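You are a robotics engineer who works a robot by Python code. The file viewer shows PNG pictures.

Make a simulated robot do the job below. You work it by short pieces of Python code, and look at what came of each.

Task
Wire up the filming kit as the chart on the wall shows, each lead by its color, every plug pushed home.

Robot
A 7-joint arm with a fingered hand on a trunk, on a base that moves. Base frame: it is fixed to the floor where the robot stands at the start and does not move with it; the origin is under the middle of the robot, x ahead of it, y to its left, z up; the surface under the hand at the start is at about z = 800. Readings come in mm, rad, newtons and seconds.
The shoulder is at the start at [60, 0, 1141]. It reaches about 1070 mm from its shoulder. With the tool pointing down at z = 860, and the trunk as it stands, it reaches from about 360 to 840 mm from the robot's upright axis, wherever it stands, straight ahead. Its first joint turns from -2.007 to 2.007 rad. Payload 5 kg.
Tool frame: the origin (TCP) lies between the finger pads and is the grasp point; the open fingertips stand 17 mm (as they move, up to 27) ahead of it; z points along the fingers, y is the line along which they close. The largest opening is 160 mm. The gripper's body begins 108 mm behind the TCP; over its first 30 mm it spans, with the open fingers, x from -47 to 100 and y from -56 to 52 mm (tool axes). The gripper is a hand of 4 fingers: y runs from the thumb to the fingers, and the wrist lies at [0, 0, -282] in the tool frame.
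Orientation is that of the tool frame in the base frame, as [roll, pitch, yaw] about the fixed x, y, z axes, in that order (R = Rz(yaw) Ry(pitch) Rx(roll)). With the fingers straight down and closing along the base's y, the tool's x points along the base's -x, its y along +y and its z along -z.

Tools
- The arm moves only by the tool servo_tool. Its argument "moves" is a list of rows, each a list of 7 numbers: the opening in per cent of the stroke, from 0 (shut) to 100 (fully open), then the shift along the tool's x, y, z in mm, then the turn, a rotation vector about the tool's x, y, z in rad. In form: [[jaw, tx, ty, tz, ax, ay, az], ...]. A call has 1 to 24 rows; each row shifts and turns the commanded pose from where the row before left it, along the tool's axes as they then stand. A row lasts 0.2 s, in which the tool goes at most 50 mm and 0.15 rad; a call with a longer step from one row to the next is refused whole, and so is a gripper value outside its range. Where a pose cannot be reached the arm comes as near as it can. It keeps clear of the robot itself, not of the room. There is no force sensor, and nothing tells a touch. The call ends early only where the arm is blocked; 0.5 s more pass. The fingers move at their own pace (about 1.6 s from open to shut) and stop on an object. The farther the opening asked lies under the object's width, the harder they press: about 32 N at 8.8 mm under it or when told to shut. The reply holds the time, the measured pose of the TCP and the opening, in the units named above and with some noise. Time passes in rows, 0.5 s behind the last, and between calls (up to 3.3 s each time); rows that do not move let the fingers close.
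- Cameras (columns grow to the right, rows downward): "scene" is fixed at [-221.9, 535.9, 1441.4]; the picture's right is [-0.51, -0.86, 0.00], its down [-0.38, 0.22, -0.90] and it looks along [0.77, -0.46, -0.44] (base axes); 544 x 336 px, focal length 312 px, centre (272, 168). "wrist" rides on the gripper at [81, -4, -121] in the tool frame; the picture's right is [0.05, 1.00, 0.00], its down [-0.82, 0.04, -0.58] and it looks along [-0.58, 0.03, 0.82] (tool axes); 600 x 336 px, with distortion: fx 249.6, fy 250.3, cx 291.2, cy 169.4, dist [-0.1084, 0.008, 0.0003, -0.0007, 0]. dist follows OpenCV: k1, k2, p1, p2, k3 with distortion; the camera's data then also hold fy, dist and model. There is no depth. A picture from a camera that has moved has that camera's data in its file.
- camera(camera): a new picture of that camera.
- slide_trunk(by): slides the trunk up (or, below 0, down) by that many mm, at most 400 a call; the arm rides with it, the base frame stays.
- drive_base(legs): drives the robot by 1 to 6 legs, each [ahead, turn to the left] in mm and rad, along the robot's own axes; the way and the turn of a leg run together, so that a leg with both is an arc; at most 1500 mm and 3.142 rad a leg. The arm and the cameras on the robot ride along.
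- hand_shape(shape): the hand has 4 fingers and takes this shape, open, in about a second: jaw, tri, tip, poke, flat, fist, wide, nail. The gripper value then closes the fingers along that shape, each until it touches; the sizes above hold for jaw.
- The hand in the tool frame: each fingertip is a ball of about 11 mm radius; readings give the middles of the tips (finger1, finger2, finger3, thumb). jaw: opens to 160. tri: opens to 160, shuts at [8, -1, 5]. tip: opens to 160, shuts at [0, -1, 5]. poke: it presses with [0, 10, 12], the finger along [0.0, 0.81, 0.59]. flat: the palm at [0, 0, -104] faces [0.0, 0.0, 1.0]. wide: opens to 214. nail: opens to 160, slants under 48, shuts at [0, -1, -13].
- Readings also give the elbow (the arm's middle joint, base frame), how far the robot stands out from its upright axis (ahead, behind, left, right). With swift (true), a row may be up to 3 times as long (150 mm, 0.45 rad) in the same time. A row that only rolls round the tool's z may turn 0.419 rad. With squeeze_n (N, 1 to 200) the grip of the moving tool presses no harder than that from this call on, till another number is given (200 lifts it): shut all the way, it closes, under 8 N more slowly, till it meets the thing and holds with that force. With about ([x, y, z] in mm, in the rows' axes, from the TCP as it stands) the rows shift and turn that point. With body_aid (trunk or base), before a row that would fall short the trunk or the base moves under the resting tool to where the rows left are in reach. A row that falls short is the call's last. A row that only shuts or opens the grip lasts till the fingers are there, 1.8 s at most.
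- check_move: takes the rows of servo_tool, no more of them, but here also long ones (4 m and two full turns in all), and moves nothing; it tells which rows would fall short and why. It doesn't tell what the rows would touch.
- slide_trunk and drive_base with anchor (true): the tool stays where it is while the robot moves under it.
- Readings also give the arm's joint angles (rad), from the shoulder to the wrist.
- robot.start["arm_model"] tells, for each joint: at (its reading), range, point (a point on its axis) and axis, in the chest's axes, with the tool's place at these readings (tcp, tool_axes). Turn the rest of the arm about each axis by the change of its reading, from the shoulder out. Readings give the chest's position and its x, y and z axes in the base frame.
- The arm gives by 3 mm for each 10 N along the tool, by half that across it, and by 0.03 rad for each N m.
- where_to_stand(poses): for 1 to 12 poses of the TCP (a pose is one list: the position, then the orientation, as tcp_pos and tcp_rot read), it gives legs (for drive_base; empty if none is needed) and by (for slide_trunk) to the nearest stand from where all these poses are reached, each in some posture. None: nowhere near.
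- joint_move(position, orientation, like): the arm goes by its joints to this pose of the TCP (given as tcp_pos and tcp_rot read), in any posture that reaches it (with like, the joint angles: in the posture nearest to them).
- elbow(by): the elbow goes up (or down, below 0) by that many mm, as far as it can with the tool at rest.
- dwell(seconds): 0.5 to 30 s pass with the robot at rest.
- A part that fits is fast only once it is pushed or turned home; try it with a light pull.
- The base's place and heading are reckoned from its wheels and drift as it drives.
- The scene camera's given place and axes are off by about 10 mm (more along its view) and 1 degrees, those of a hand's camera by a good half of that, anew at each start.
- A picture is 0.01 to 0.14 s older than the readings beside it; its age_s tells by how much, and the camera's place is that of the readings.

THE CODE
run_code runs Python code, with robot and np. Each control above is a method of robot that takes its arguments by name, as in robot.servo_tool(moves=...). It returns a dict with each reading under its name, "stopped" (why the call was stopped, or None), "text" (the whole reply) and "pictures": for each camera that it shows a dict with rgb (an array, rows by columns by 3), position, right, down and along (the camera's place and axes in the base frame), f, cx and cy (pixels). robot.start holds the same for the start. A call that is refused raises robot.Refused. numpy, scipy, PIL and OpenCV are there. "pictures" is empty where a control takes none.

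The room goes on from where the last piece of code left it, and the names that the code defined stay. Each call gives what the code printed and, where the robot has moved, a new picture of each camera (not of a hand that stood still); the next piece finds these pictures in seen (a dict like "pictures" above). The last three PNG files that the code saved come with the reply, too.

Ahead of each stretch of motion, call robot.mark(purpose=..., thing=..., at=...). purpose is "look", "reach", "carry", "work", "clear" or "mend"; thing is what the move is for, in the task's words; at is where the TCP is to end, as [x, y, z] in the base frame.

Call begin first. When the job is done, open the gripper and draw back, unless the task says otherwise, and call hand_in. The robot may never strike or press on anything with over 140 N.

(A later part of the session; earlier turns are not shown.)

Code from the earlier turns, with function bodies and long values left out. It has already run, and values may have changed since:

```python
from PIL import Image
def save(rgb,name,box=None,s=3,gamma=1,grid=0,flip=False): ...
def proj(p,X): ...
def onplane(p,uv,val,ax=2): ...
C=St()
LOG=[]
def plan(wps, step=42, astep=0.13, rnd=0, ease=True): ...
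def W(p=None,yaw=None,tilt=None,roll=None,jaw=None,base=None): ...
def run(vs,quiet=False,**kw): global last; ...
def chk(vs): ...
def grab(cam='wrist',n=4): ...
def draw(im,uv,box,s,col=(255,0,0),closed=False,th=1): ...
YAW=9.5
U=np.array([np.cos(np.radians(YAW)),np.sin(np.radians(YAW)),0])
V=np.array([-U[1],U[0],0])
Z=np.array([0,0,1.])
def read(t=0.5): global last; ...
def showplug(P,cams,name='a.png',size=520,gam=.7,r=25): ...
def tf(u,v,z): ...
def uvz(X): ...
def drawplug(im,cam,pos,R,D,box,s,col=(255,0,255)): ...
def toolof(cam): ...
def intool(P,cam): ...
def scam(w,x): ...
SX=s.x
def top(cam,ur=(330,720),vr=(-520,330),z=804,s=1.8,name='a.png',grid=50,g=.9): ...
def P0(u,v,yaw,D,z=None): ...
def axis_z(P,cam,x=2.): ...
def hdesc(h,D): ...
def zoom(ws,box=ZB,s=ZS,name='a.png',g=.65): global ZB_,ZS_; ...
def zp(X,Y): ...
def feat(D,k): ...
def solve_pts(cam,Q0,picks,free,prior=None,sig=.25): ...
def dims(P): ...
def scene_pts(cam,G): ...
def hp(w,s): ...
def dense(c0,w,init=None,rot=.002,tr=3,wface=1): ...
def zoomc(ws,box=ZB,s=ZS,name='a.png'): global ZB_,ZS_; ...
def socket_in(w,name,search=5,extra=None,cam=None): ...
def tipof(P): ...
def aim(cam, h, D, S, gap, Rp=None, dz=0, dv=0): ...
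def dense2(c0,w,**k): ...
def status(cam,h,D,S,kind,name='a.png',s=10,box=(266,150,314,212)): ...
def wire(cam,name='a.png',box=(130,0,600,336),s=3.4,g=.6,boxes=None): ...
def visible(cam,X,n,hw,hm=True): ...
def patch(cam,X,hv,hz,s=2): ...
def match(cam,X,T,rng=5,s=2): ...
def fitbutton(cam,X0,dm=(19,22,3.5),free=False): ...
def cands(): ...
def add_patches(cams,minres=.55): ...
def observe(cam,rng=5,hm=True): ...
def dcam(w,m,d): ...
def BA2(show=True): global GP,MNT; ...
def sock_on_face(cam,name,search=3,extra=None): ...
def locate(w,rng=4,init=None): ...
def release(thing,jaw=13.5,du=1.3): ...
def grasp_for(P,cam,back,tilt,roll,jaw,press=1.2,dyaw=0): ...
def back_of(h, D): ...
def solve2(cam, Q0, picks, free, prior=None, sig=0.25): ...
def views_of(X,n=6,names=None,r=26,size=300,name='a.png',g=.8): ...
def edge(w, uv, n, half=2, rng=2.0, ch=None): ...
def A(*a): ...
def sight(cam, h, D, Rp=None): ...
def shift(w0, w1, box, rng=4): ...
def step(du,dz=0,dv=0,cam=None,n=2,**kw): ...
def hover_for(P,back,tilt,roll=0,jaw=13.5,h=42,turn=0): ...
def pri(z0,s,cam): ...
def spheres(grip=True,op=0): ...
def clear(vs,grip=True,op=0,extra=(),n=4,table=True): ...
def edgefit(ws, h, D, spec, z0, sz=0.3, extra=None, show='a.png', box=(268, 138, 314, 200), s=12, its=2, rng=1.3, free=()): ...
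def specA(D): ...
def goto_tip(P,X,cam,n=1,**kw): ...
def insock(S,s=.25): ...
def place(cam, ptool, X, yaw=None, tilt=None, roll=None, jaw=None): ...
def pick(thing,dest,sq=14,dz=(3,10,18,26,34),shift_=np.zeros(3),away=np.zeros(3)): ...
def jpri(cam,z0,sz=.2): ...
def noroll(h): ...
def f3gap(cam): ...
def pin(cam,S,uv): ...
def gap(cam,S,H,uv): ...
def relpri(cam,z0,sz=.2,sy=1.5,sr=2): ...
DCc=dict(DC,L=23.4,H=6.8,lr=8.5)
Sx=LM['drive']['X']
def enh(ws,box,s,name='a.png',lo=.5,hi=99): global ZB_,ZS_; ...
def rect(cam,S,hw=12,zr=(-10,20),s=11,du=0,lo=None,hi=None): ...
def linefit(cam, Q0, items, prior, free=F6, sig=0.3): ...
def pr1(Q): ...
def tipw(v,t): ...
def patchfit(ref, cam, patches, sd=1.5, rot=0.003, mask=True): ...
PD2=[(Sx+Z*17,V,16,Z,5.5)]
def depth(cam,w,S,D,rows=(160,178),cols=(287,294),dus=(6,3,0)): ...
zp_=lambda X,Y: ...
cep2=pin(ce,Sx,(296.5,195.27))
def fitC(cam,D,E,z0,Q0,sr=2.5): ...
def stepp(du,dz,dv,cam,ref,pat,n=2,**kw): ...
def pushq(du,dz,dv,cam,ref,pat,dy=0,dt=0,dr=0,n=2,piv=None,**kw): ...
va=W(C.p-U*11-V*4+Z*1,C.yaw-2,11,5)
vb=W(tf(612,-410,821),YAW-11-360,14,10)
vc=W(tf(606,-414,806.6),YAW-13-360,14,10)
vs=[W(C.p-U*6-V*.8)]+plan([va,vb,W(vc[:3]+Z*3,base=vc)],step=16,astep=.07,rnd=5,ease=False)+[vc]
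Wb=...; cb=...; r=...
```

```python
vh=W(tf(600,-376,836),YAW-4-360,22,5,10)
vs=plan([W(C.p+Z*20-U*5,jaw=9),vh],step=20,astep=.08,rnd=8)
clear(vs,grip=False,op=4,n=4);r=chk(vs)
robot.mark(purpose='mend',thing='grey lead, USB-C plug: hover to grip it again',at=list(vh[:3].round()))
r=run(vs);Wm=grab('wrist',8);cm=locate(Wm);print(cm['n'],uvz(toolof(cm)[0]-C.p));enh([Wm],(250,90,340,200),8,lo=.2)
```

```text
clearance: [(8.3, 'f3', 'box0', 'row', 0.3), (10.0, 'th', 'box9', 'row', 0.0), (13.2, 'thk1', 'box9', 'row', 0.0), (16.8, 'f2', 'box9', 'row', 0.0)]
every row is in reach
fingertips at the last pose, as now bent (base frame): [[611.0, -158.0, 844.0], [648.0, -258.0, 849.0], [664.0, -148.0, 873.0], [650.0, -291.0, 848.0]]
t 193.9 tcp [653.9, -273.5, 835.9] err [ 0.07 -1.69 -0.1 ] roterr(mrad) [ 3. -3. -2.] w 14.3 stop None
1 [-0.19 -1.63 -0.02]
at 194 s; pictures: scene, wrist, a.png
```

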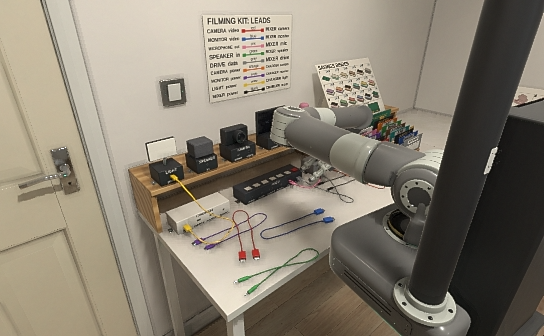

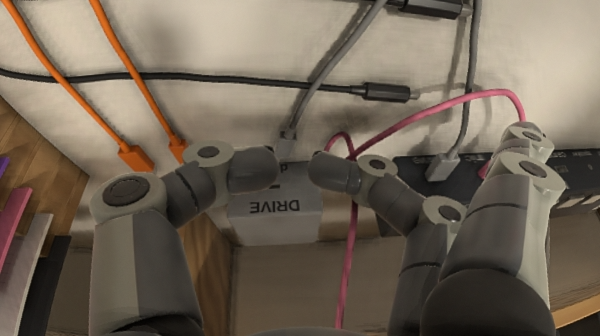

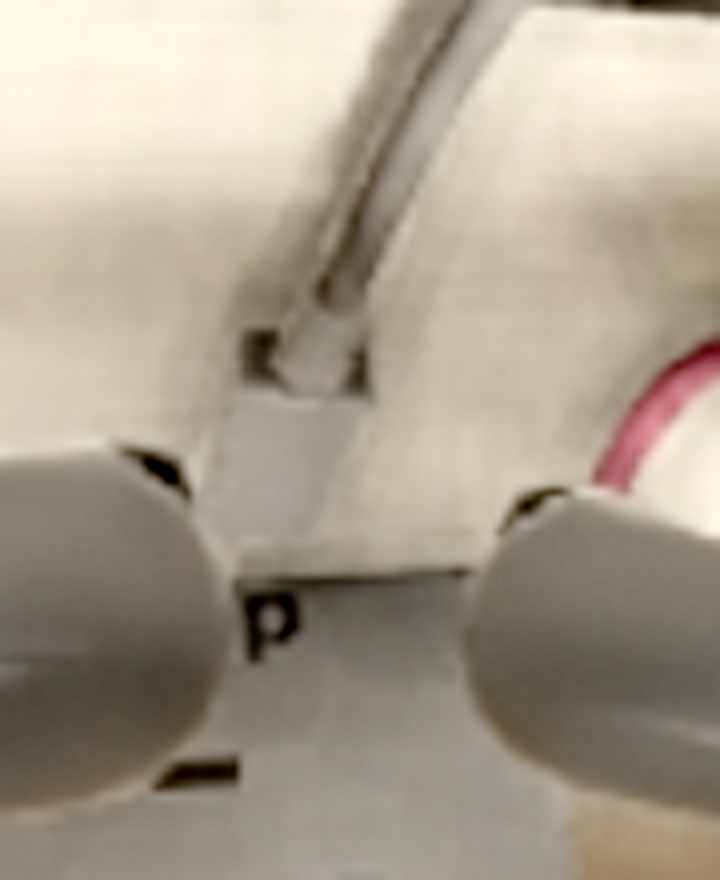

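```python
cm=patchfit(cep2,cm,PD2,mask=False,rot=.001);print(cm['ncc'],cm['dev'],uvz(toolof(cm)[0]-C.p))
Pg=solve2(cm,P0(638,-386,-18,DCc),[('reR',zp(243,385),(1,1)),('reL',zp(370,402),(1,1)),('frL',zp(316,545),(1,1)),('rbR',zp(247,330),(1,1))],['x','y','yaw','roll','pitch'],lambda Q:[Q['roll']/3,Q['pitch']/4],sig=.5)
print(uvz(Pg['pos']),'rear',uvz(Pg['pos']-23.4*Pg['R'][:,0]),Pg['yaw']-YAW,Pg['roll'],Pg['pitch'],Pg['rms'])
Pt=solve2([cm][0],Pg,[('reR',zp(243,385),(1,1)),('reL',zp(370,402),(1,1)),('frL',zp(316,545),(1,1)),('rbR',zp(247,330),(1,1))],['x','y','yaw'])
showplug(Pg,[cm,cb],'a.png',size=600)
def pts(v,P): return np.round(uvz(tipw(v,np.array(P,float))),1)
for tl,rl,dy in((22,4.5,14),(18,5,14),(16,5,18),(14,5,25)):
    wg=grasp_for(Pg,cm,-7.5,tl,rl,8,press=.3,dyaw=dy);print(tl,rl,dy,np.round(uvz(wg[:3]),1),wg[3]+360-YAW,'f3',pts(wg,(-30,121,-11)),'f1',pts(wg,(30,121,-11)));clear([wg],grip=False,op=2,n=5)
```

```text
[0.97] [0.04 0.28 0.78] [-0.16 -1.35  0.76]
[ 640.7  -384.73  803.6 ] rear [ 617.98 -379.16  803.85] -13.768549950338556 2.1644665562021475 -0.6146914817384327 0.1817261423325556
22 4.5 14 [ 611.6 -374.2  803.8] 0.2314500496614187 f3 [ 634.8 -255.1  834.6] f1 [ 579.2 -253.6  812.2]
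clearance: [(-0.8, 'f3', 'box11', 'row', 0.0), (0.4, 'th', 'box9', 'row', 0.0), (3.2, 'f1', 'box9', 'row', 0.0), (3.2, 'f2', 'box9', 'row', 0.0), (5.4, 'thk1', 'box9', 'row', 0.0)]
18 5 14 [ 611.5 -374.2  803.5] 0.2314500496614187 f3 [ 636.1 -255.2  833.7] f1 [ 579.  -253.9  815.3]
clearance: [(-1.7, 'f3', 'box11', 'row', 0.0), (0.3, 'th', 'box9', 'row', 0.0), (3.4, 'f2', 'box9', 'row', 0.0), (5.3, 'thk1', 'box9', 'row', 0.0), (6.4, 'f1', 'box9', 'row', 0.0)]
16 5 18 [ 611.3 -374.1  803.3] 4.231450049661419 f3 [ 628.2 -253.7  832.7] f1 [ 570.6 -256.5  816.2]
clearance: [(-2.7, 'f3', 'box11', 'row', 0.0), (0.3, 'th', 'box9', 'row', 0.0), (3.3, 'f2', 'box9', 'row', 0.0), (5.3, 'thk1', 'box9', 'row', 0.0), (7.3, 'f1', 'box9', 'row', 0.0)]
14 5 25 [ 611.  -374.1  803.2] 11.231450049661419 f3 [ 613.7 -252.3  831.6] f1 [ 556.4 -262.4  817.1]
clearance: [(-1.9, 'f3', 'box11', 'row', 0.0), (0.2, 'th', 'box9', 'row', 0.0), (3.2, 'f2', 'box9', 'row', 0.0), (5.3, 'thk1', 'box9', 'row', 0.0), (8.3, 'f1', 'box9', 'row', 0.0)]
at 194 s; pictures: a.png
```

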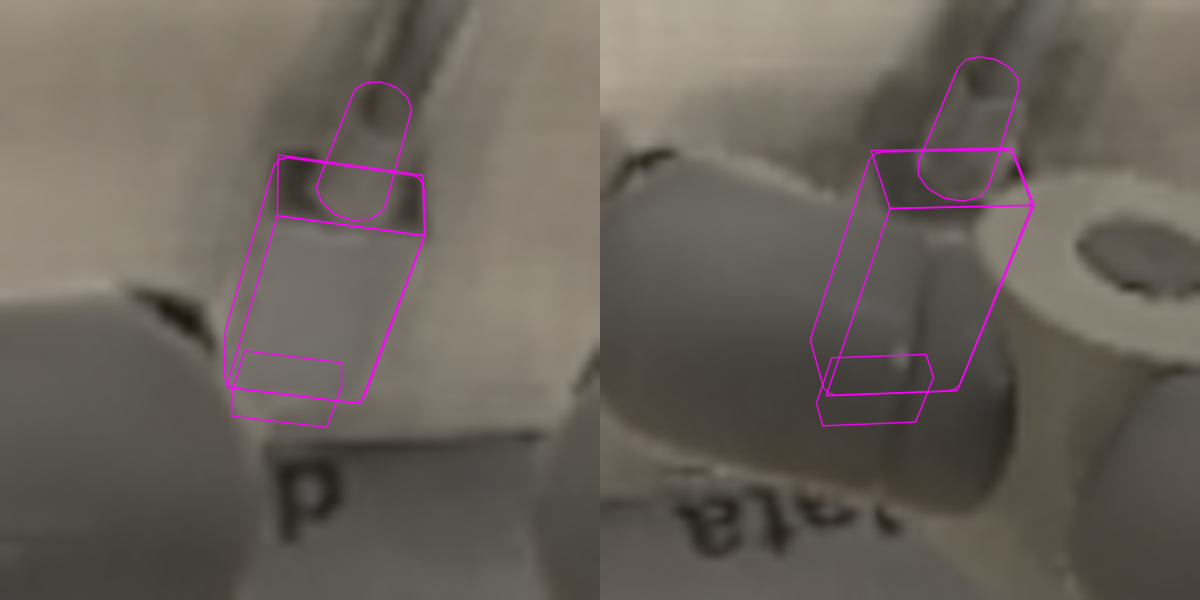

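```python
print(last['fingertips'])
wg=grasp_for(Pg,cm,-8,14,8.5,10,press=.2,dyaw=12.8);off=toolof(cm)[0]-C.p
g=uvz(tipw(wg,np.array([0,-1.7,1.2]))+off);print(g);wg[:3]+=U*(610-g[0])+V*(-381-g[1])
print(np.round(uvz(wg[:3]),1),wg[3:],'f3',pts(wg,last['fingertips'][2]),'f1',pts(wg,last['fingertips'][0]),'th',pts(wg,last['fingertips'][3]))
robot.mark(purpose='reach',thing='grey lead, USB-C plug',at=list(wg[:3].round()))
mid=wg.copy();mid[2]+=15
r=run(plan([mid],step=18,astep=.08,ease=False)+[W(wg[:3]+[0,0,4],base=wg),wg]);print(r['fingertips'])
Wa=grab('wrist',8);ca=patchfit(cep2,locate(Wa),PD2,mask=False,rot=.001);print(ca['ncc'],uvz(toolof(ca)[0]),uvz(toolof(ca)[0]-C.p))
h_=intool(Pg,ca);hdesc(h_,DCc);print('rear',h_[0]-h_[1][:,0]*23.4)
box=(262,130,322,205);s=12;im=save(Wa['rgb'],None,box,s,.6);im2=im.copy();drawplug(im2,ca,Pg['pos'],Pg['R'],Pg,box,s);ZB_,ZS_=box,s
pt,Rt=toolof(ca)
for y in(last['fingertips'][1][1]-7.8,last['fingertips'][3][1]+9): draw(im2,proj(ca,np.array([pt+Rt@[x,y,1.0] for x in(-6,6)])),box,s,(0,255,0))
Image.fromarray(np.hstack([im,im2])).save('a.png')
```

```text
[[30.4, 124.9, -13.0], [-0.4, 17.3, -11.2], [-30.4, 124.7, -15.5], [0.5, -20.6, -14.3]]
[ 610.99 -376.81  803.44]
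[ 609.9 -378.1  804.1] [-351.47   14.      8.5    10.  ] f3 [ 637.7 -258.6  844.7] f1 [ 579.3 -254.9  827.7] th [ 605.6 -400.5  814.6]
t 195.2 tcp [664.9, -273.3, 805.4] err [ 0.96 -1.01  1.32] roterr(mrad) [5. 1. 1.] w 15.7 stop None
[[30.4, 124.9, -13.0], [0.2, 19.7, -12.3], [-30.4, 124.7, -15.5], [0.5, -20.6, -14.3]]
[0.97] [ 609.26 -379.21  806.19] [-0.63 -1.08  2.11]
front [-30.18  -5.25   9.33] tip [-36.09  -6.61  10.65] rel yaw -12.9 pitch -12.3 roll -9.4
rear [-7.89 -0.14  4.37]
at 195 s; pictures: scene, wrist, a.png
```

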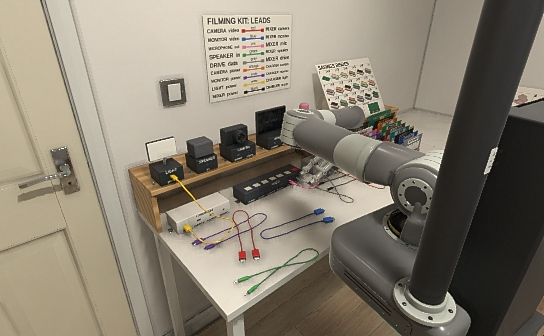

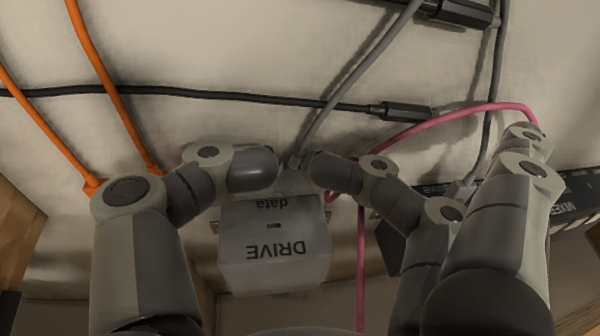

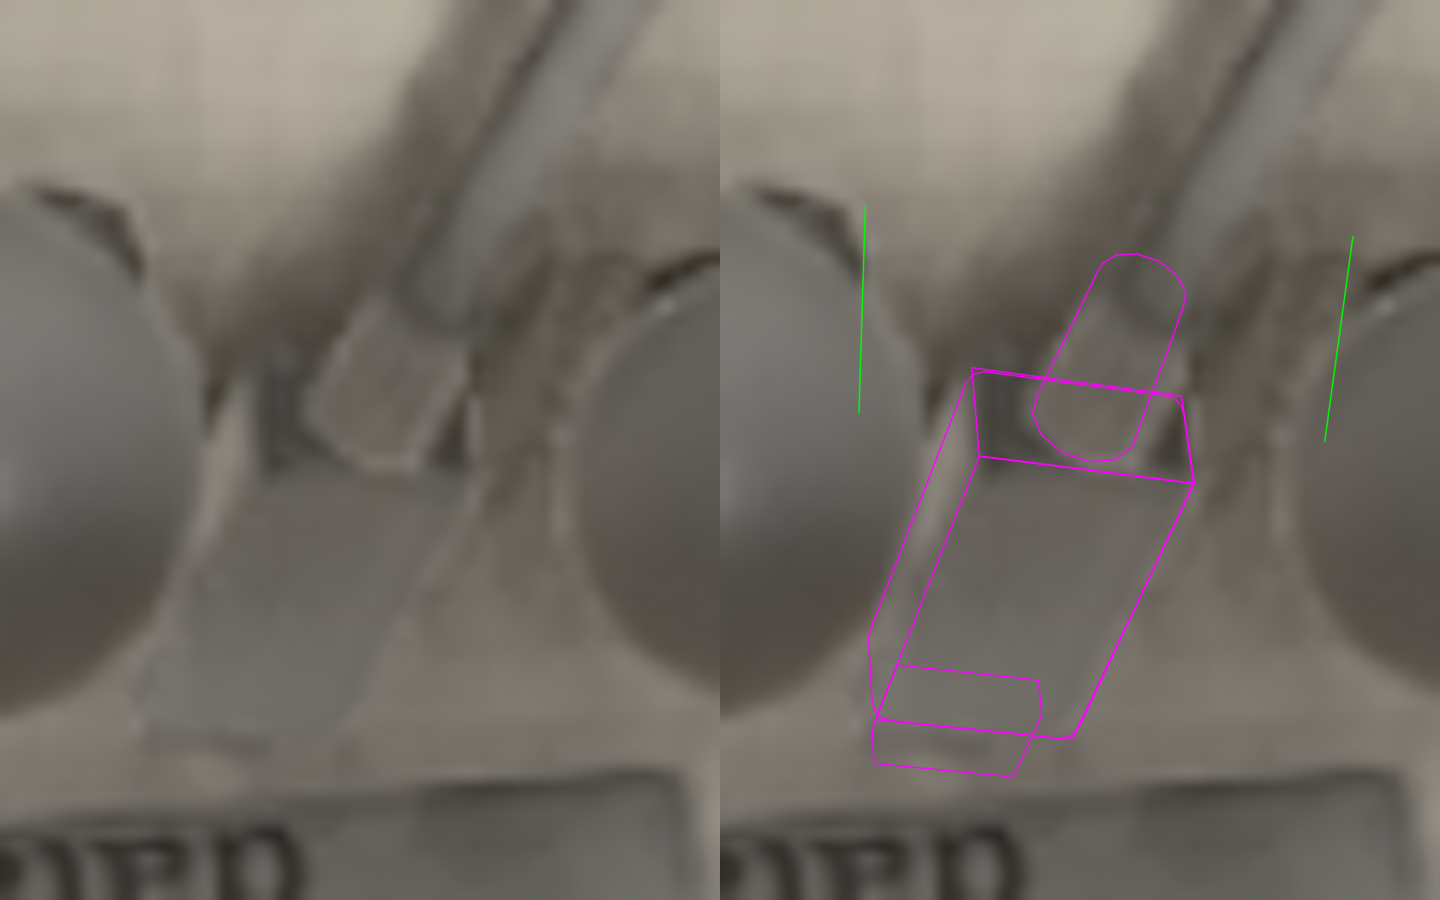

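```python
p=C.p-Z*2.2-U*.5
r=run([W(p),W(p,jaw=0),W(p,jaw=0)],quiet=True,squeeze_n=14);print('closed',r['gripper_width'],r['fingertips'],np.round(np.array(r['tcp_pos'])-C.p,1));Wb=grab('wrist',3)
robot.mark(purpose='carry',thing='grey lead, USB-C plug to DRIVE data',at=list(tf(618,-391,827).round()))
y0=C.yaw
r=run([W(p+Z*3),W(p+Z*10-U*1.5-V*1),W(p+Z*19-V*5-U*5,y0+1.5),W(p+Z*27-V*11-U*7,y0+3.5),W(p+Z*32-V*15-U*8,y0+5)]);print(r['fingertips'],r['joint angles'])
We=grab('wrist',10);ce=patchfit(cep2,locate(We),PD2,mask=False,rot=.001);print(ce['ncc'],uvz(toolof(ce)[0]-C.p));enh([Wb,We],(262,135,322,215),10)
```

```text
closed 0.0 [[30.1, 117.8, -8.6], [0.5, 6.1, -13.2], [-30.0, 118.9, -8.9], [0.5, -12.1, -15.3]] [ 0.7 -0.5  1.5]
t 198.7 tcp [658.2, -288.7, 834.1] err [ 0.17 -0.21  0.22] roterr(mrad) [-1. -3. -1.] w 0.0 stop None
[[29.7, 93.9, 3.7], [0.5, 6.1, -13.2], [-30.1, 108.6, -2.8], [0.5, -12.1, -15.3]] [-0.141, 1.473, -1.389, 1.429, 1.11, 1.862, 2.609]
[0.97] [-0.2  -0.79  1.07]
at 199 s; pictures: scene, wrist, a.png
```

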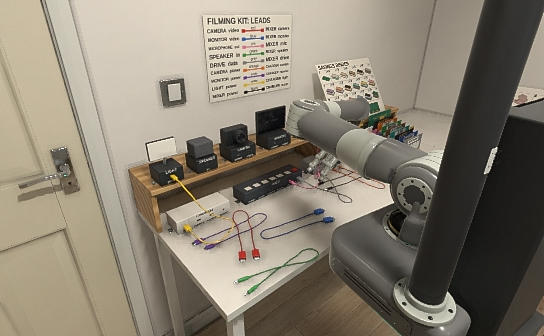

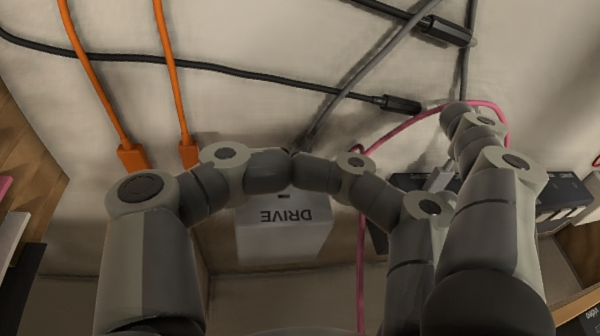

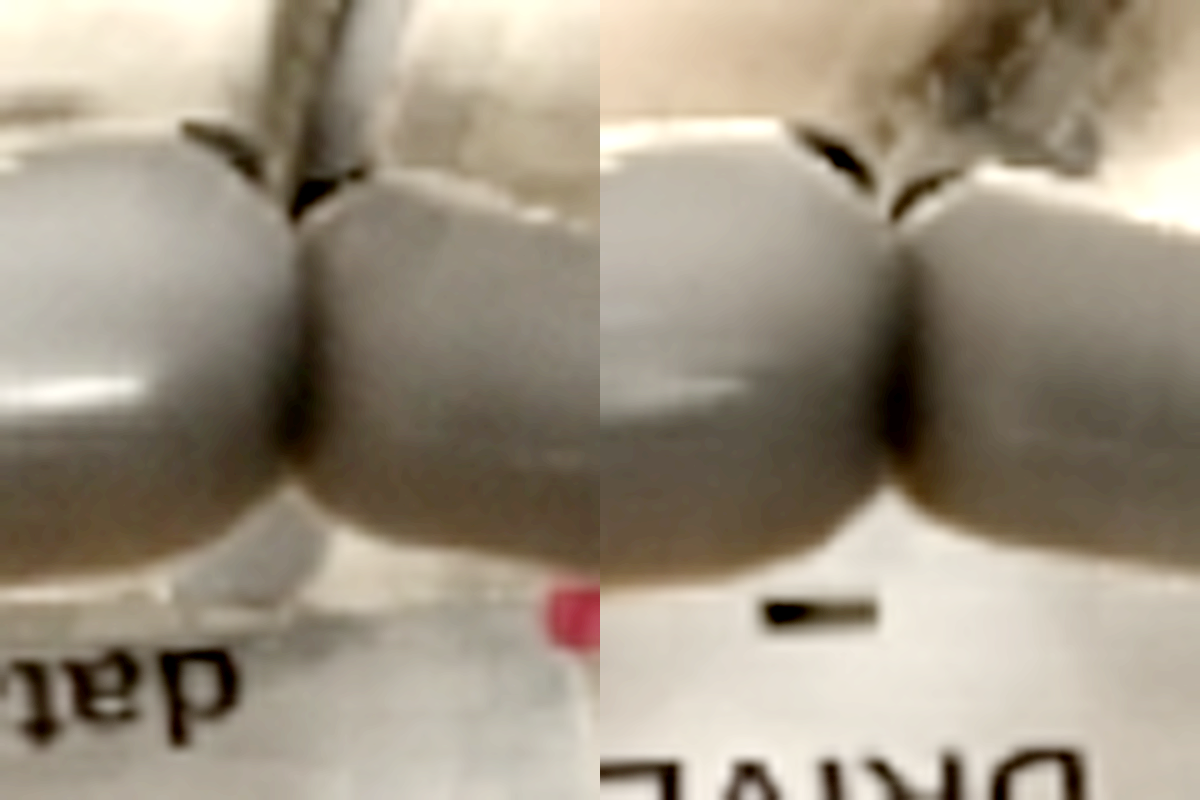

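```python
vh=W(tf(611,-380,834),YAW+7-360,20,6.5,14)
vs=plan([vh],step=14,astep=.06);vs=vs+[vs[-1]]*max(0,3-len(vs))
clear(vs,grip=False,op=8,n=3)
robot.mark(purpose='mend',thing='grey lead, USB-C plug: hover to grip its body',at=list(vh[:3].round()))
r=run(vs,squeeze_n=200);print(r['fingertips']);Wm=grab('wrist',8);cm=patchfit(cep2,locate(Wm),PD2,mask=False,rot=.001);print(cm['ncc'],uvz(toolof(cm)[0]-C.p));enh([Wm],(250,90,340,200),8,lo=.2)
```

```text
clearance: []
t 199.8 tcp [664.8, -273.8, 834.6] err [-0.54  0.14  0.6 ] roterr(mrad) [-0.  2.  3.] w 20.1 stop None
[[30.7, 122.5, -13.2], [-0.3, 21.6, -12.0], [-29.9, 114.6, -5.6], [0.6, -23.1, -14.0]]
[0.98] [-1.13 -0.03  1.1 ]
at 200 s; pictures: scene, wrist, a.png
```

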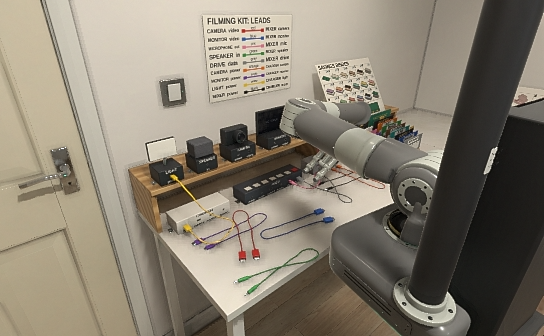

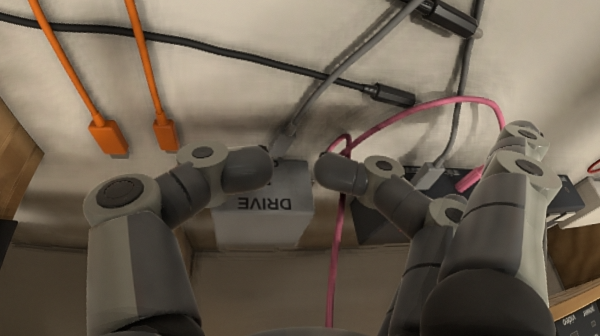

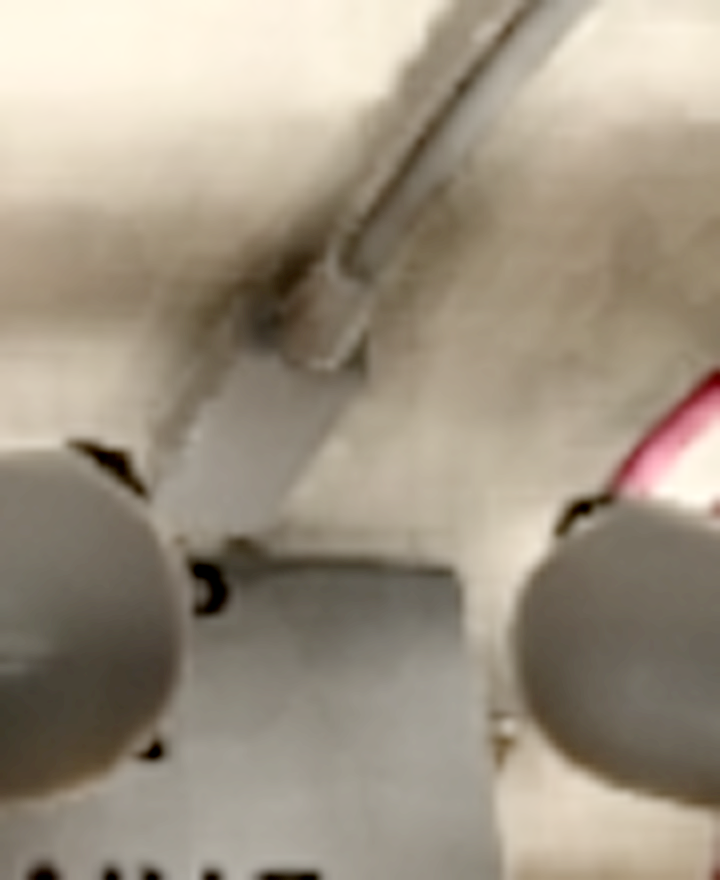

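```python
Pg=solve2(cm,P0(643,-388,-22,DCc),[('reR',zp(248,345),(1,1)),('reL',zp(364,378),(1,1)),('frL',zp(258,535),(1,1)),('rbR',zp(238,293),(1,1)),('frR',zp(160,505),(1,1))],['x','y','yaw','roll','pitch'],lambda Q:[Q['roll']/3,Q['pitch']/4],sig=.5)
print(uvz(Pg['pos']),'rear',uvz(Pg['pos']-23.4*Pg['R'][:,0]),'tip',uvz(tipof(Pg)),Pg['yaw']-YAW,Pg['roll'],Pg['pitch'],Pg['rms'])
showplug(Pg,[cm],'a.png',size=600)
for tl,rl,psi in((20,6.5,8),(20,7,11),(22,7,6),(24,7,4)):
    wg=grasp_for(Pg,cm,5,tl,rl,14,press=1,dyaw=psi+YAW-Pg['yaw']);print(tl,rl,psi,np.round(uvz(wg[:3]),1),'f3',pts(wg,(-30,122,-13)),pts(wg,(-30,114.6,-5.6)),'f1',pts(wg,(30,122,-13)));clear([wg],grip=False,op=8,n=5)
```

```text
[ 643.92 -384.77  803.6 ] rear [ 621.27 -378.9   802.97] tip [ 649.92 -386.33  803.77] -14.537768172831916 0.44029035536949584 1.5453065971441278 0.4468345681326459
20 6.5 8 [ 627.7 -378.1  803.2] f3 [ 634.7 -257.3  839.4] [ 638.1 -263.5  831.6] f1 [ 578.5 -262.9  819. ]
clearance: [(-1.4, 'th', 'box9', 'row', 0.0), (2.0, 'f3', 'box11', 'row', 0.0), (2.9, 'thk1', 'box9', 'row', 0.0), (4.0, 'f2', 'box9', 'row', 0.0), (8.1, 'f1', 'box9', 'row', 0.0)]
20 7 11 [ 627.6 -378.1  803.3] f3 [ 628.3 -257.4  840.5] [ 632.  -263.3  832.7] f1 [ 572.5 -265.7  820.1]
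clearance: [(-1.5, 'th', 'box9', 'row', 0.0), (2.6, 'thk1', 'box9', 'row', 0.0), (3.2, 'f3', 'box11', 'row', 0.0), (4.3, 'f2', 'box9', 'row', 0.0), (9.3, 'f1', 'box9', 'row', 0.0)]
22 7 6 [ 627.8 -378.1  803.5] f3 [ 638.2 -258.1  841.5] [ 641.7 -264.3  833.8] f1 [ 582.6 -261.2  819.2]
clearance: [(-1.5, 'th', 'box9', 'row', 0.0), (2.5, 'thk1', 'box9', 'row', 0.0), (4.2, 'f3', 'box11', 'row', 0.0), (4.3, 'f2', 'box9', 'row', 0.0), (7.0, 'f3', 'box0', 'row', 0.0)]
24 7 4 [ 627.9 -378.2  803.7] f3 [ 641.7 -258.7  842.5] [ 645.2 -265.   834.8] f1 [ 586.9 -259.6  818.2]
clearance: [(-1.5, 'th', 'box9', 'row', 0.0), (2.4, 'thk1', 'box9', 'row', 0.0), (3.5, 'f3', 'box0', 'row', 0.0), (4.3, 'f2', 'box9', 'row', 0.0), (5.1, 'f3', 'box11', 'row', 0.0)]
at 200 s; pictures: a.png
```

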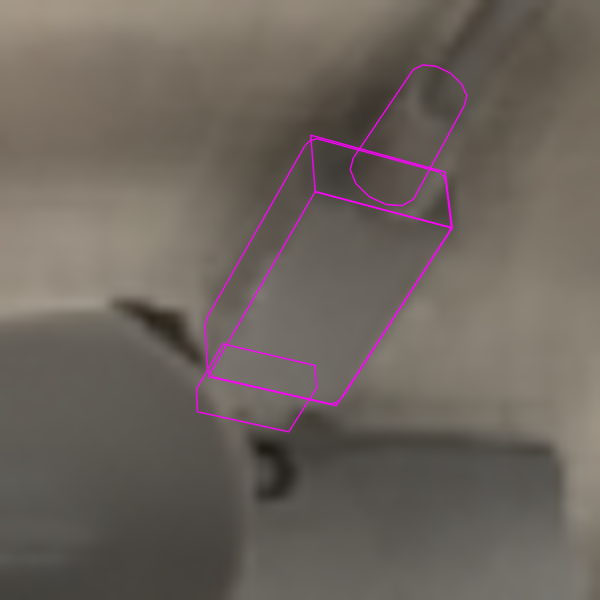

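```python
wg=grasp_for(Pg,cm,4.6,26,6,16,press=1.3,dyaw=4.5+YAW-Pg['yaw']);wg[:3]-=V*1.0
print(np.round(uvz(wg[:3]),1),wg[3:],'f3',pts(wg,(-30,124,-14)),'f1',pts(wg,(30,124,-14)))
robot.mark(purpose='reach',thing='grey lead, USB-C plug',at=list(wg[:3].round()))
mid=wg.copy();mid[2]+=15
r=run(plan([mid],step=16,astep=.08,ease=False)+[W(wg[:3]+[0,0,4],base=wg),wg]);print(r['fingertips'])
Wa=grab('wrist',8);ca=patchfit(cep2,locate(Wa),[(Sx+Z*19,V,16,Z,4),(Sx,V,7,Z,4)],mask=False,rot=.001);print(ca['ncc'],uvz(toolof(ca)[0]),uvz(toolof(ca)[0]-C.p))
def showgrip(ca,P,box=(255,125,330,205),s=9):
    global ZB_,ZS_
    h_=intool(P,ca);hdesc(h_,P);print('rear',h_[0]-h_[1][:,0]*P['L'])
    im=save(ca['rgb'],None,box,s,.6);im2=im.copy();drawplug(im2,ca,P['pos'],P['R'],P,box,s);ZB_,ZS_=box,s;pt,Rt=toolof(ca);ft=ca['rd']['fingertips']
    for y,z,x_ in((ft[1][1]-7.8,ft[1][2]+11.6,6),(ft[3][1]+9,ft[3][2]+13.5,7.3)): draw(im2,proj(ca,np.array([pt+Rt@[x,y,z] for x in(-x_,x_)])),box,s,(0,255,0))
    Image.fromarray(np.hstack([im,im2])).save('a.png')
showgrip(ca,Pg)
```

```text
[ 627.6 -379.1  803.3] [-346.   26.    6.   16.] f3 [ 638.9 -257.2  841.9] f1 [ 584.9 -258.7  815.7]
t 201.1 tcp [680.5, -271.3, 802.6] err [-1.04 -1.   -0.72] roterr(mrad) [ 9. -2.  4.] w 24.9 stop None
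[[30.7, 122.5, -13.2], [0.2, 23.3, -11.1], [-30.6, 116.4, -7.9], [0.4, -24.7, -14.0]]
[0.97, 0.96] [ 626.07 -379.65  804.62] [-1.51 -0.56  1.3 ]
front [-15.45  -6.63   7.95] tip [-20.87  -8.63  10.19] rel yaw -20.3 pitch -21.2 roll -14.2
rear [ 5.01  0.95 -0.5 ]
at 201 s; pictures: scene, wrist, a.png
```

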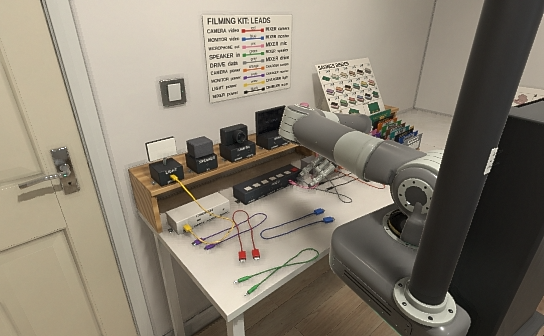

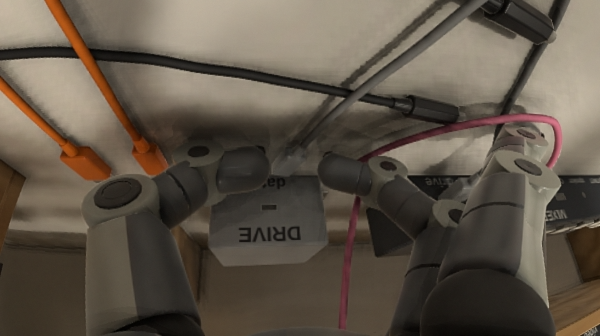

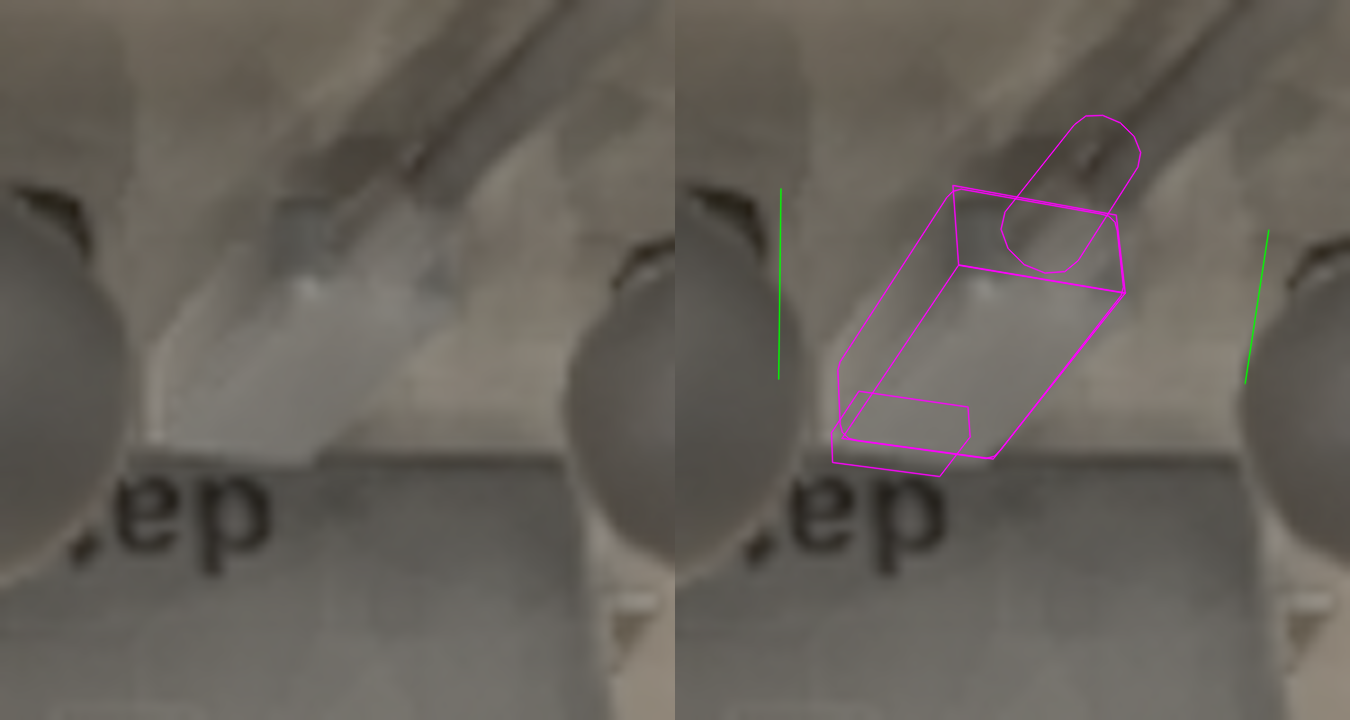

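```python
p=C.p+U*1.8
r=run([W(p),W(p,jaw=0),W(p,jaw=0)],quiet=True,squeeze_n=16);print('closed',r['gripper_width'],r['fingertips'],np.round(np.array(r['tcp_pos'])-C.p,1));Wb=grab('wrist',2)
if r['gripper_width']>1.5:
    robot.mark(purpose='carry',thing='grey lead, USB-C plug to DRIVE data',at=list(tf(632,-390,827).round()))
    y0=C.yaw
    r=run([W(p+Z*4-U*1),W(p+Z*11-U*4-V*2),W(p+Z*20-V*8-U*9,y0-2,tilt=25),W(p+Z*27-V*13-U*13,y0-5,tilt=24.5),W(p+Z*30-V*15-U*14,y0-7,tilt=24)]);print(r['fingertips'],r['joint angles'])
We=grab('wrist',10);ce=patchfit(cep2,locate(We),PD2,mask=False,rot=.001);print(ce['ncc'],uvz(toolof(ce)[0]-C.p),f3gap(ce));enh([Wb,We],(266,130,316,200),13)
```

```text
closed 6.2 [[29.5, 120.1, -10.7], [-0.1, 12.0, -12.3], [-30.6, 116.4, -7.9], [-0.8, -16.5, -14.0]] [-0.7  0.6 -0.3]
t 204.5 tcp [672.4, -288.5, 833.9] err [ 0.41 -1.39  0.58] roterr(mrad) [ 2.  2. -2.] w 3.7 stop None
[[29.8, 99.0, 3.3], [0.1, 12.2, -11.2], [-30.5, 105.9, -1.0], [0.3, -17.4, -13.2]] [-0.208, 1.463, -1.363, 1.597, 1.361, 1.733, 2.642]
[0.98] [-0.42 -0.55  0.57] (array([ 647.3, -292.1,  858.3]), np.float64(-2.4))
at 204 s; pictures: scene, wrist, a.png
```

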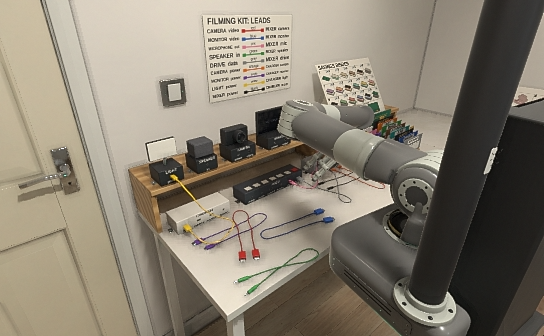

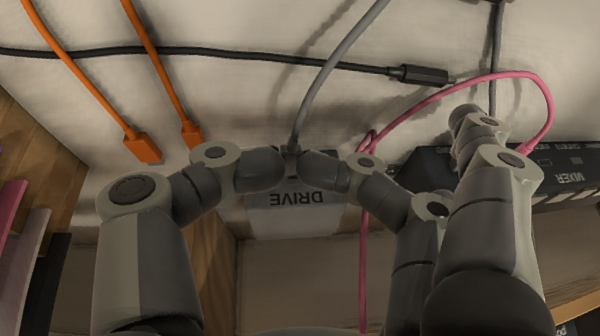

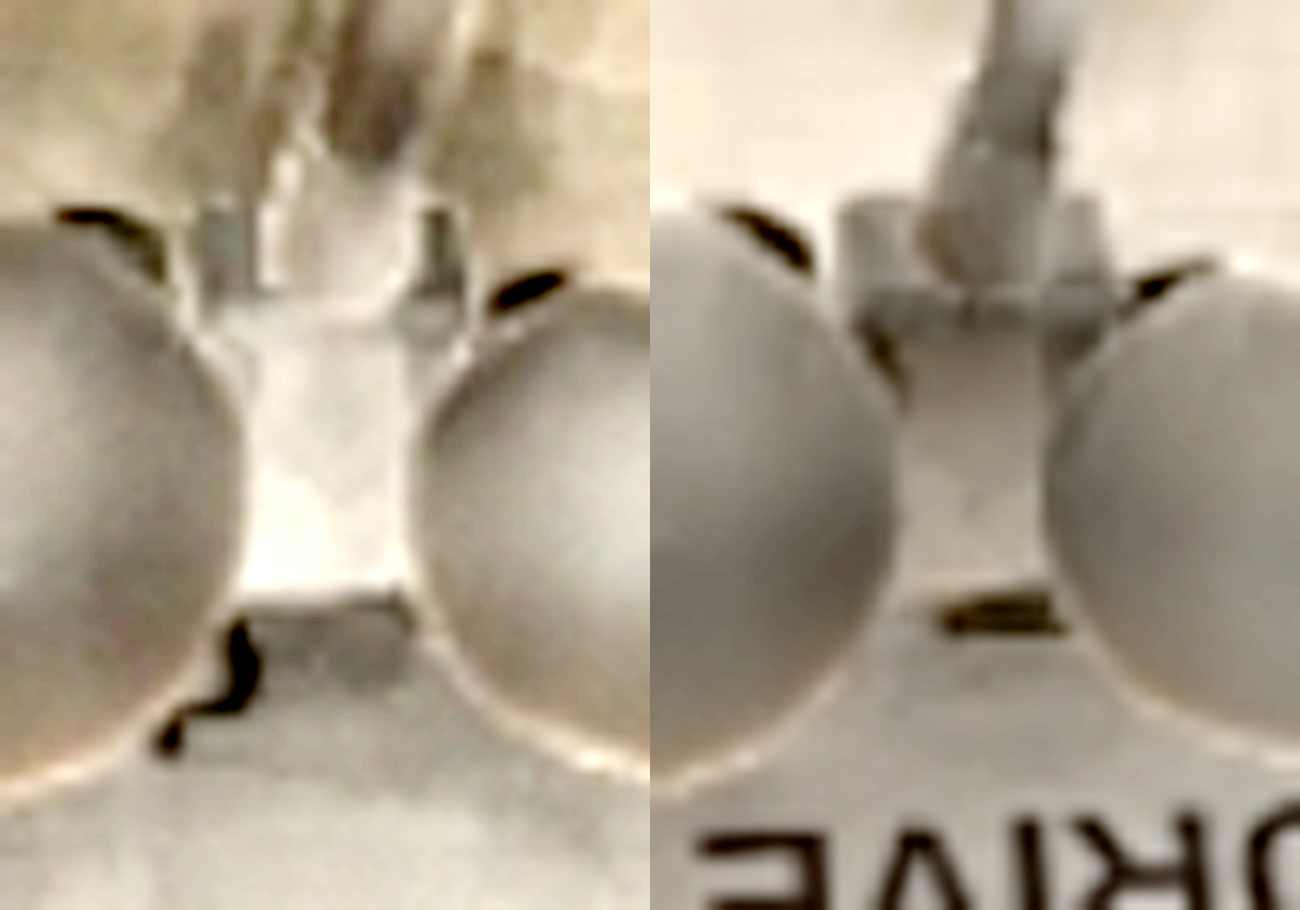

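```python
for v,r in LOG:
    if 16<r['clock']<31 or 46<r['clock']<56 or 68<r['clock']<82 or 195<r['clock']:
        ft=r['fingertips'];print(r['clock'],np.round(v[6],1),'w',r['gripper_width'],[ft[0][1:],ft[2][1:]])
E=dict(f1=edge(We,(287,175.5),(0,1),1,1.3),f2=edge(We,(293,175),(0,1),1,1.3),rt1=edge(We,(283,152),(0,1),1,1.2),rt2=edge(We,(298.5,152),(0,1),1,1.2),rb1=edge(We,(283,145),(0,1),1,1.3),rb2=edge(We,(298,145),(0,1),1,1.3),rr=edge(We,(280,149),(1,0),1.5,1.3),rl=edge(We,(301,150),(1,0),1.5,1.3),b1=edge(Wb,(285,175.8),(0,1),1,1.3),b2=edge(Wb,(294.5,175.2),(0,1),1,1.3))
for k,v in E.items(): print(k,v)
print(proj(ce,Sx),proj(ce,Sx+Z*1.65),proj(ce,Sx+V*4.6),proj(ce,Sx-V*4.6))
enh([We],(274,138,306,186),20)
```

```text
16.7 15.0 w 24.7 [[123.3, -12.9], [124.0, -14.8]]
18.1 0.0 w 12.4 [[114.7, -7.1], [114.9, -7.0]]
20.2 0.0 w 9.8 [[108.1, -1.3], [101.7, 2.7]]
23.0 0.0 w 8.4 [[108.0, -1.6], [96.9, 2.6]]
26.4 0.0 w 8.4 [[96.2, 4.8], [94.1, 3.8]]
27.3 0.0 w 8.4 [[96.2, 4.8], [94.1, 3.8]]
28.3 0.0 w 7.6 [[95.5, 5.4], [94.1, 3.8]]
29.0 0.0 w 7.3 [[95.5, 5.4], [94.1, 3.8]]
29.7 0.0 w 5.9 [[95.2, 3.7], [95.9, 4.6]]
30.3 0.0 w 5.5 [[95.1, 5.4], [95.3, 5.2]]
46.2 0.0 w 0.0 [[117.8, -8.1], [111.2, -4.5]]
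47.6 0.0 w 0.0 [[105.6, -1.0], [106.2, 0.2]]
48.6 0.0 w 0.0 [[103.1, 1.5], [96.6, 3.5]]
52.5 0.0 w 0.0 [[106.1, -1.0], [94.3, 4.1]]
54.3 0.0 w 0.0 [[95.7, 4.9], [94.3, 4.1]]
55.2 0.0 w 0.0 [[95.7, 4.9], [94.3, 4.1]]
68.6 13.5 w 22.0 [[124.0, -14.4], [123.4, -13.7]]
70.1 2.0 w 4.7 [[115.1, -7.6], [111.7, -3.5]]
71.4 2.0 w 4.7 [[102.0, 1.0], [102.4, 1.0]]
72.6 0.0 w 1.1 [[96.0, 3.3], [94.3, 5.2]]
76.3 0.0 w 1.1 [[95.4, 4.1], [94.1, 4.7]]
77.8 0.0 w 1.1 [[95.4, 4.1], [94.1, 4.7]]
78.3 0.0 w 1.1 [[95.4, 4.1], [94.1, 4.7]]
79.0 0.0 w 1.1 [[95.4, 4.1], [94.1, 4.7]]
80.1 0.0 w 1.1 [[95.4, 4.1], [94.1, 4.7]]
80.8 0.0 w 1.0 [[95.4, 4.1], [94.1, 4.7]]
81.3 0.0 w 1.0 [[95.4, 4.1], [94.1, 4.7]]
195.2 10.0 w 15.7 [[124.9, -13.0], [124.7, -15.5]]
196.7 0.0 w 0.0 [[117.8, -8.6], [118.9, -8.9]]
198.7 0.0 w 0.0 [[93.9, 3.7], [108.6, -2.8]]
199.8 14.0 w 20.1 [[122.5, -13.2], [114.6, -5.6]]
201.1 16.0 w 24.9 [[122.5, -13.2], [116.4, -7.9]]
203.0 0.0 w 6.2 [[120.1, -10.7], [116.4, -7.9]]
204.5 0.0 w 3.7 [[99.0, 3.3], [105.9, -1.0]]
f1 [287.   175.35]
f2 [293.  174.8]
rt1 [283.   151.65]
rt2 [298.5 150.3]
rb1 [283.  144.4]
rb2 [298.  144.4]
rr [278.25 149.  ]
rl [301.15 150.  ]
b1 [285.  175.5]
b2 [294.5  174.85]
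[293.92 176.34] [294.08 178.28] [300.04 176.01] [287.78 176.68]
at 204 s; pictures: a.png
```

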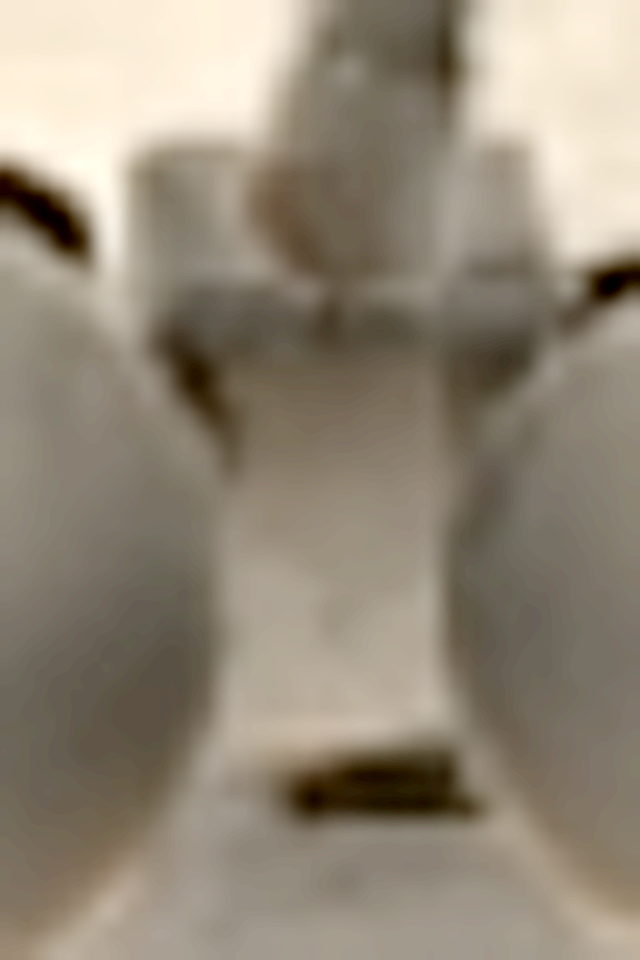

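```python
r=run([W()]*3,quiet=True,squeeze_n=200);print(r['gripper_width'],r['fingertips'])
r=read(1.5);print(r['gripper_width'],r['fingertips'])
We0=We;We=grab('wrist',12);ce=patchfit(cep2,dense2(ce,We),PD2,mask=False,rot=.001,sd=.7);print(ce['ncc'],uvz(toolof(ce)[0]-C.p),f3gap(ce));enh([We0,We],(272,138,308,186),18)
```

```text
2.0 [[29.3, 95.4, 3.6], [0.1, 12.2, -11.2], [-29.4, 96.3, 4.1], [0.3, -17.4, -13.2]]
2.2 [[29.6, 93.4, 4.3], [0.1, 12.2, -11.2], [-29.8, 93.0, 5.0], [0.3, -17.4, -13.2]]
[0.98] [0.28 0.16 0.27] (array([ 649.1, -303.7,  850.9]), np.float64(-4.2))
at 207 s; pictures: scene, wrist, a.png
```

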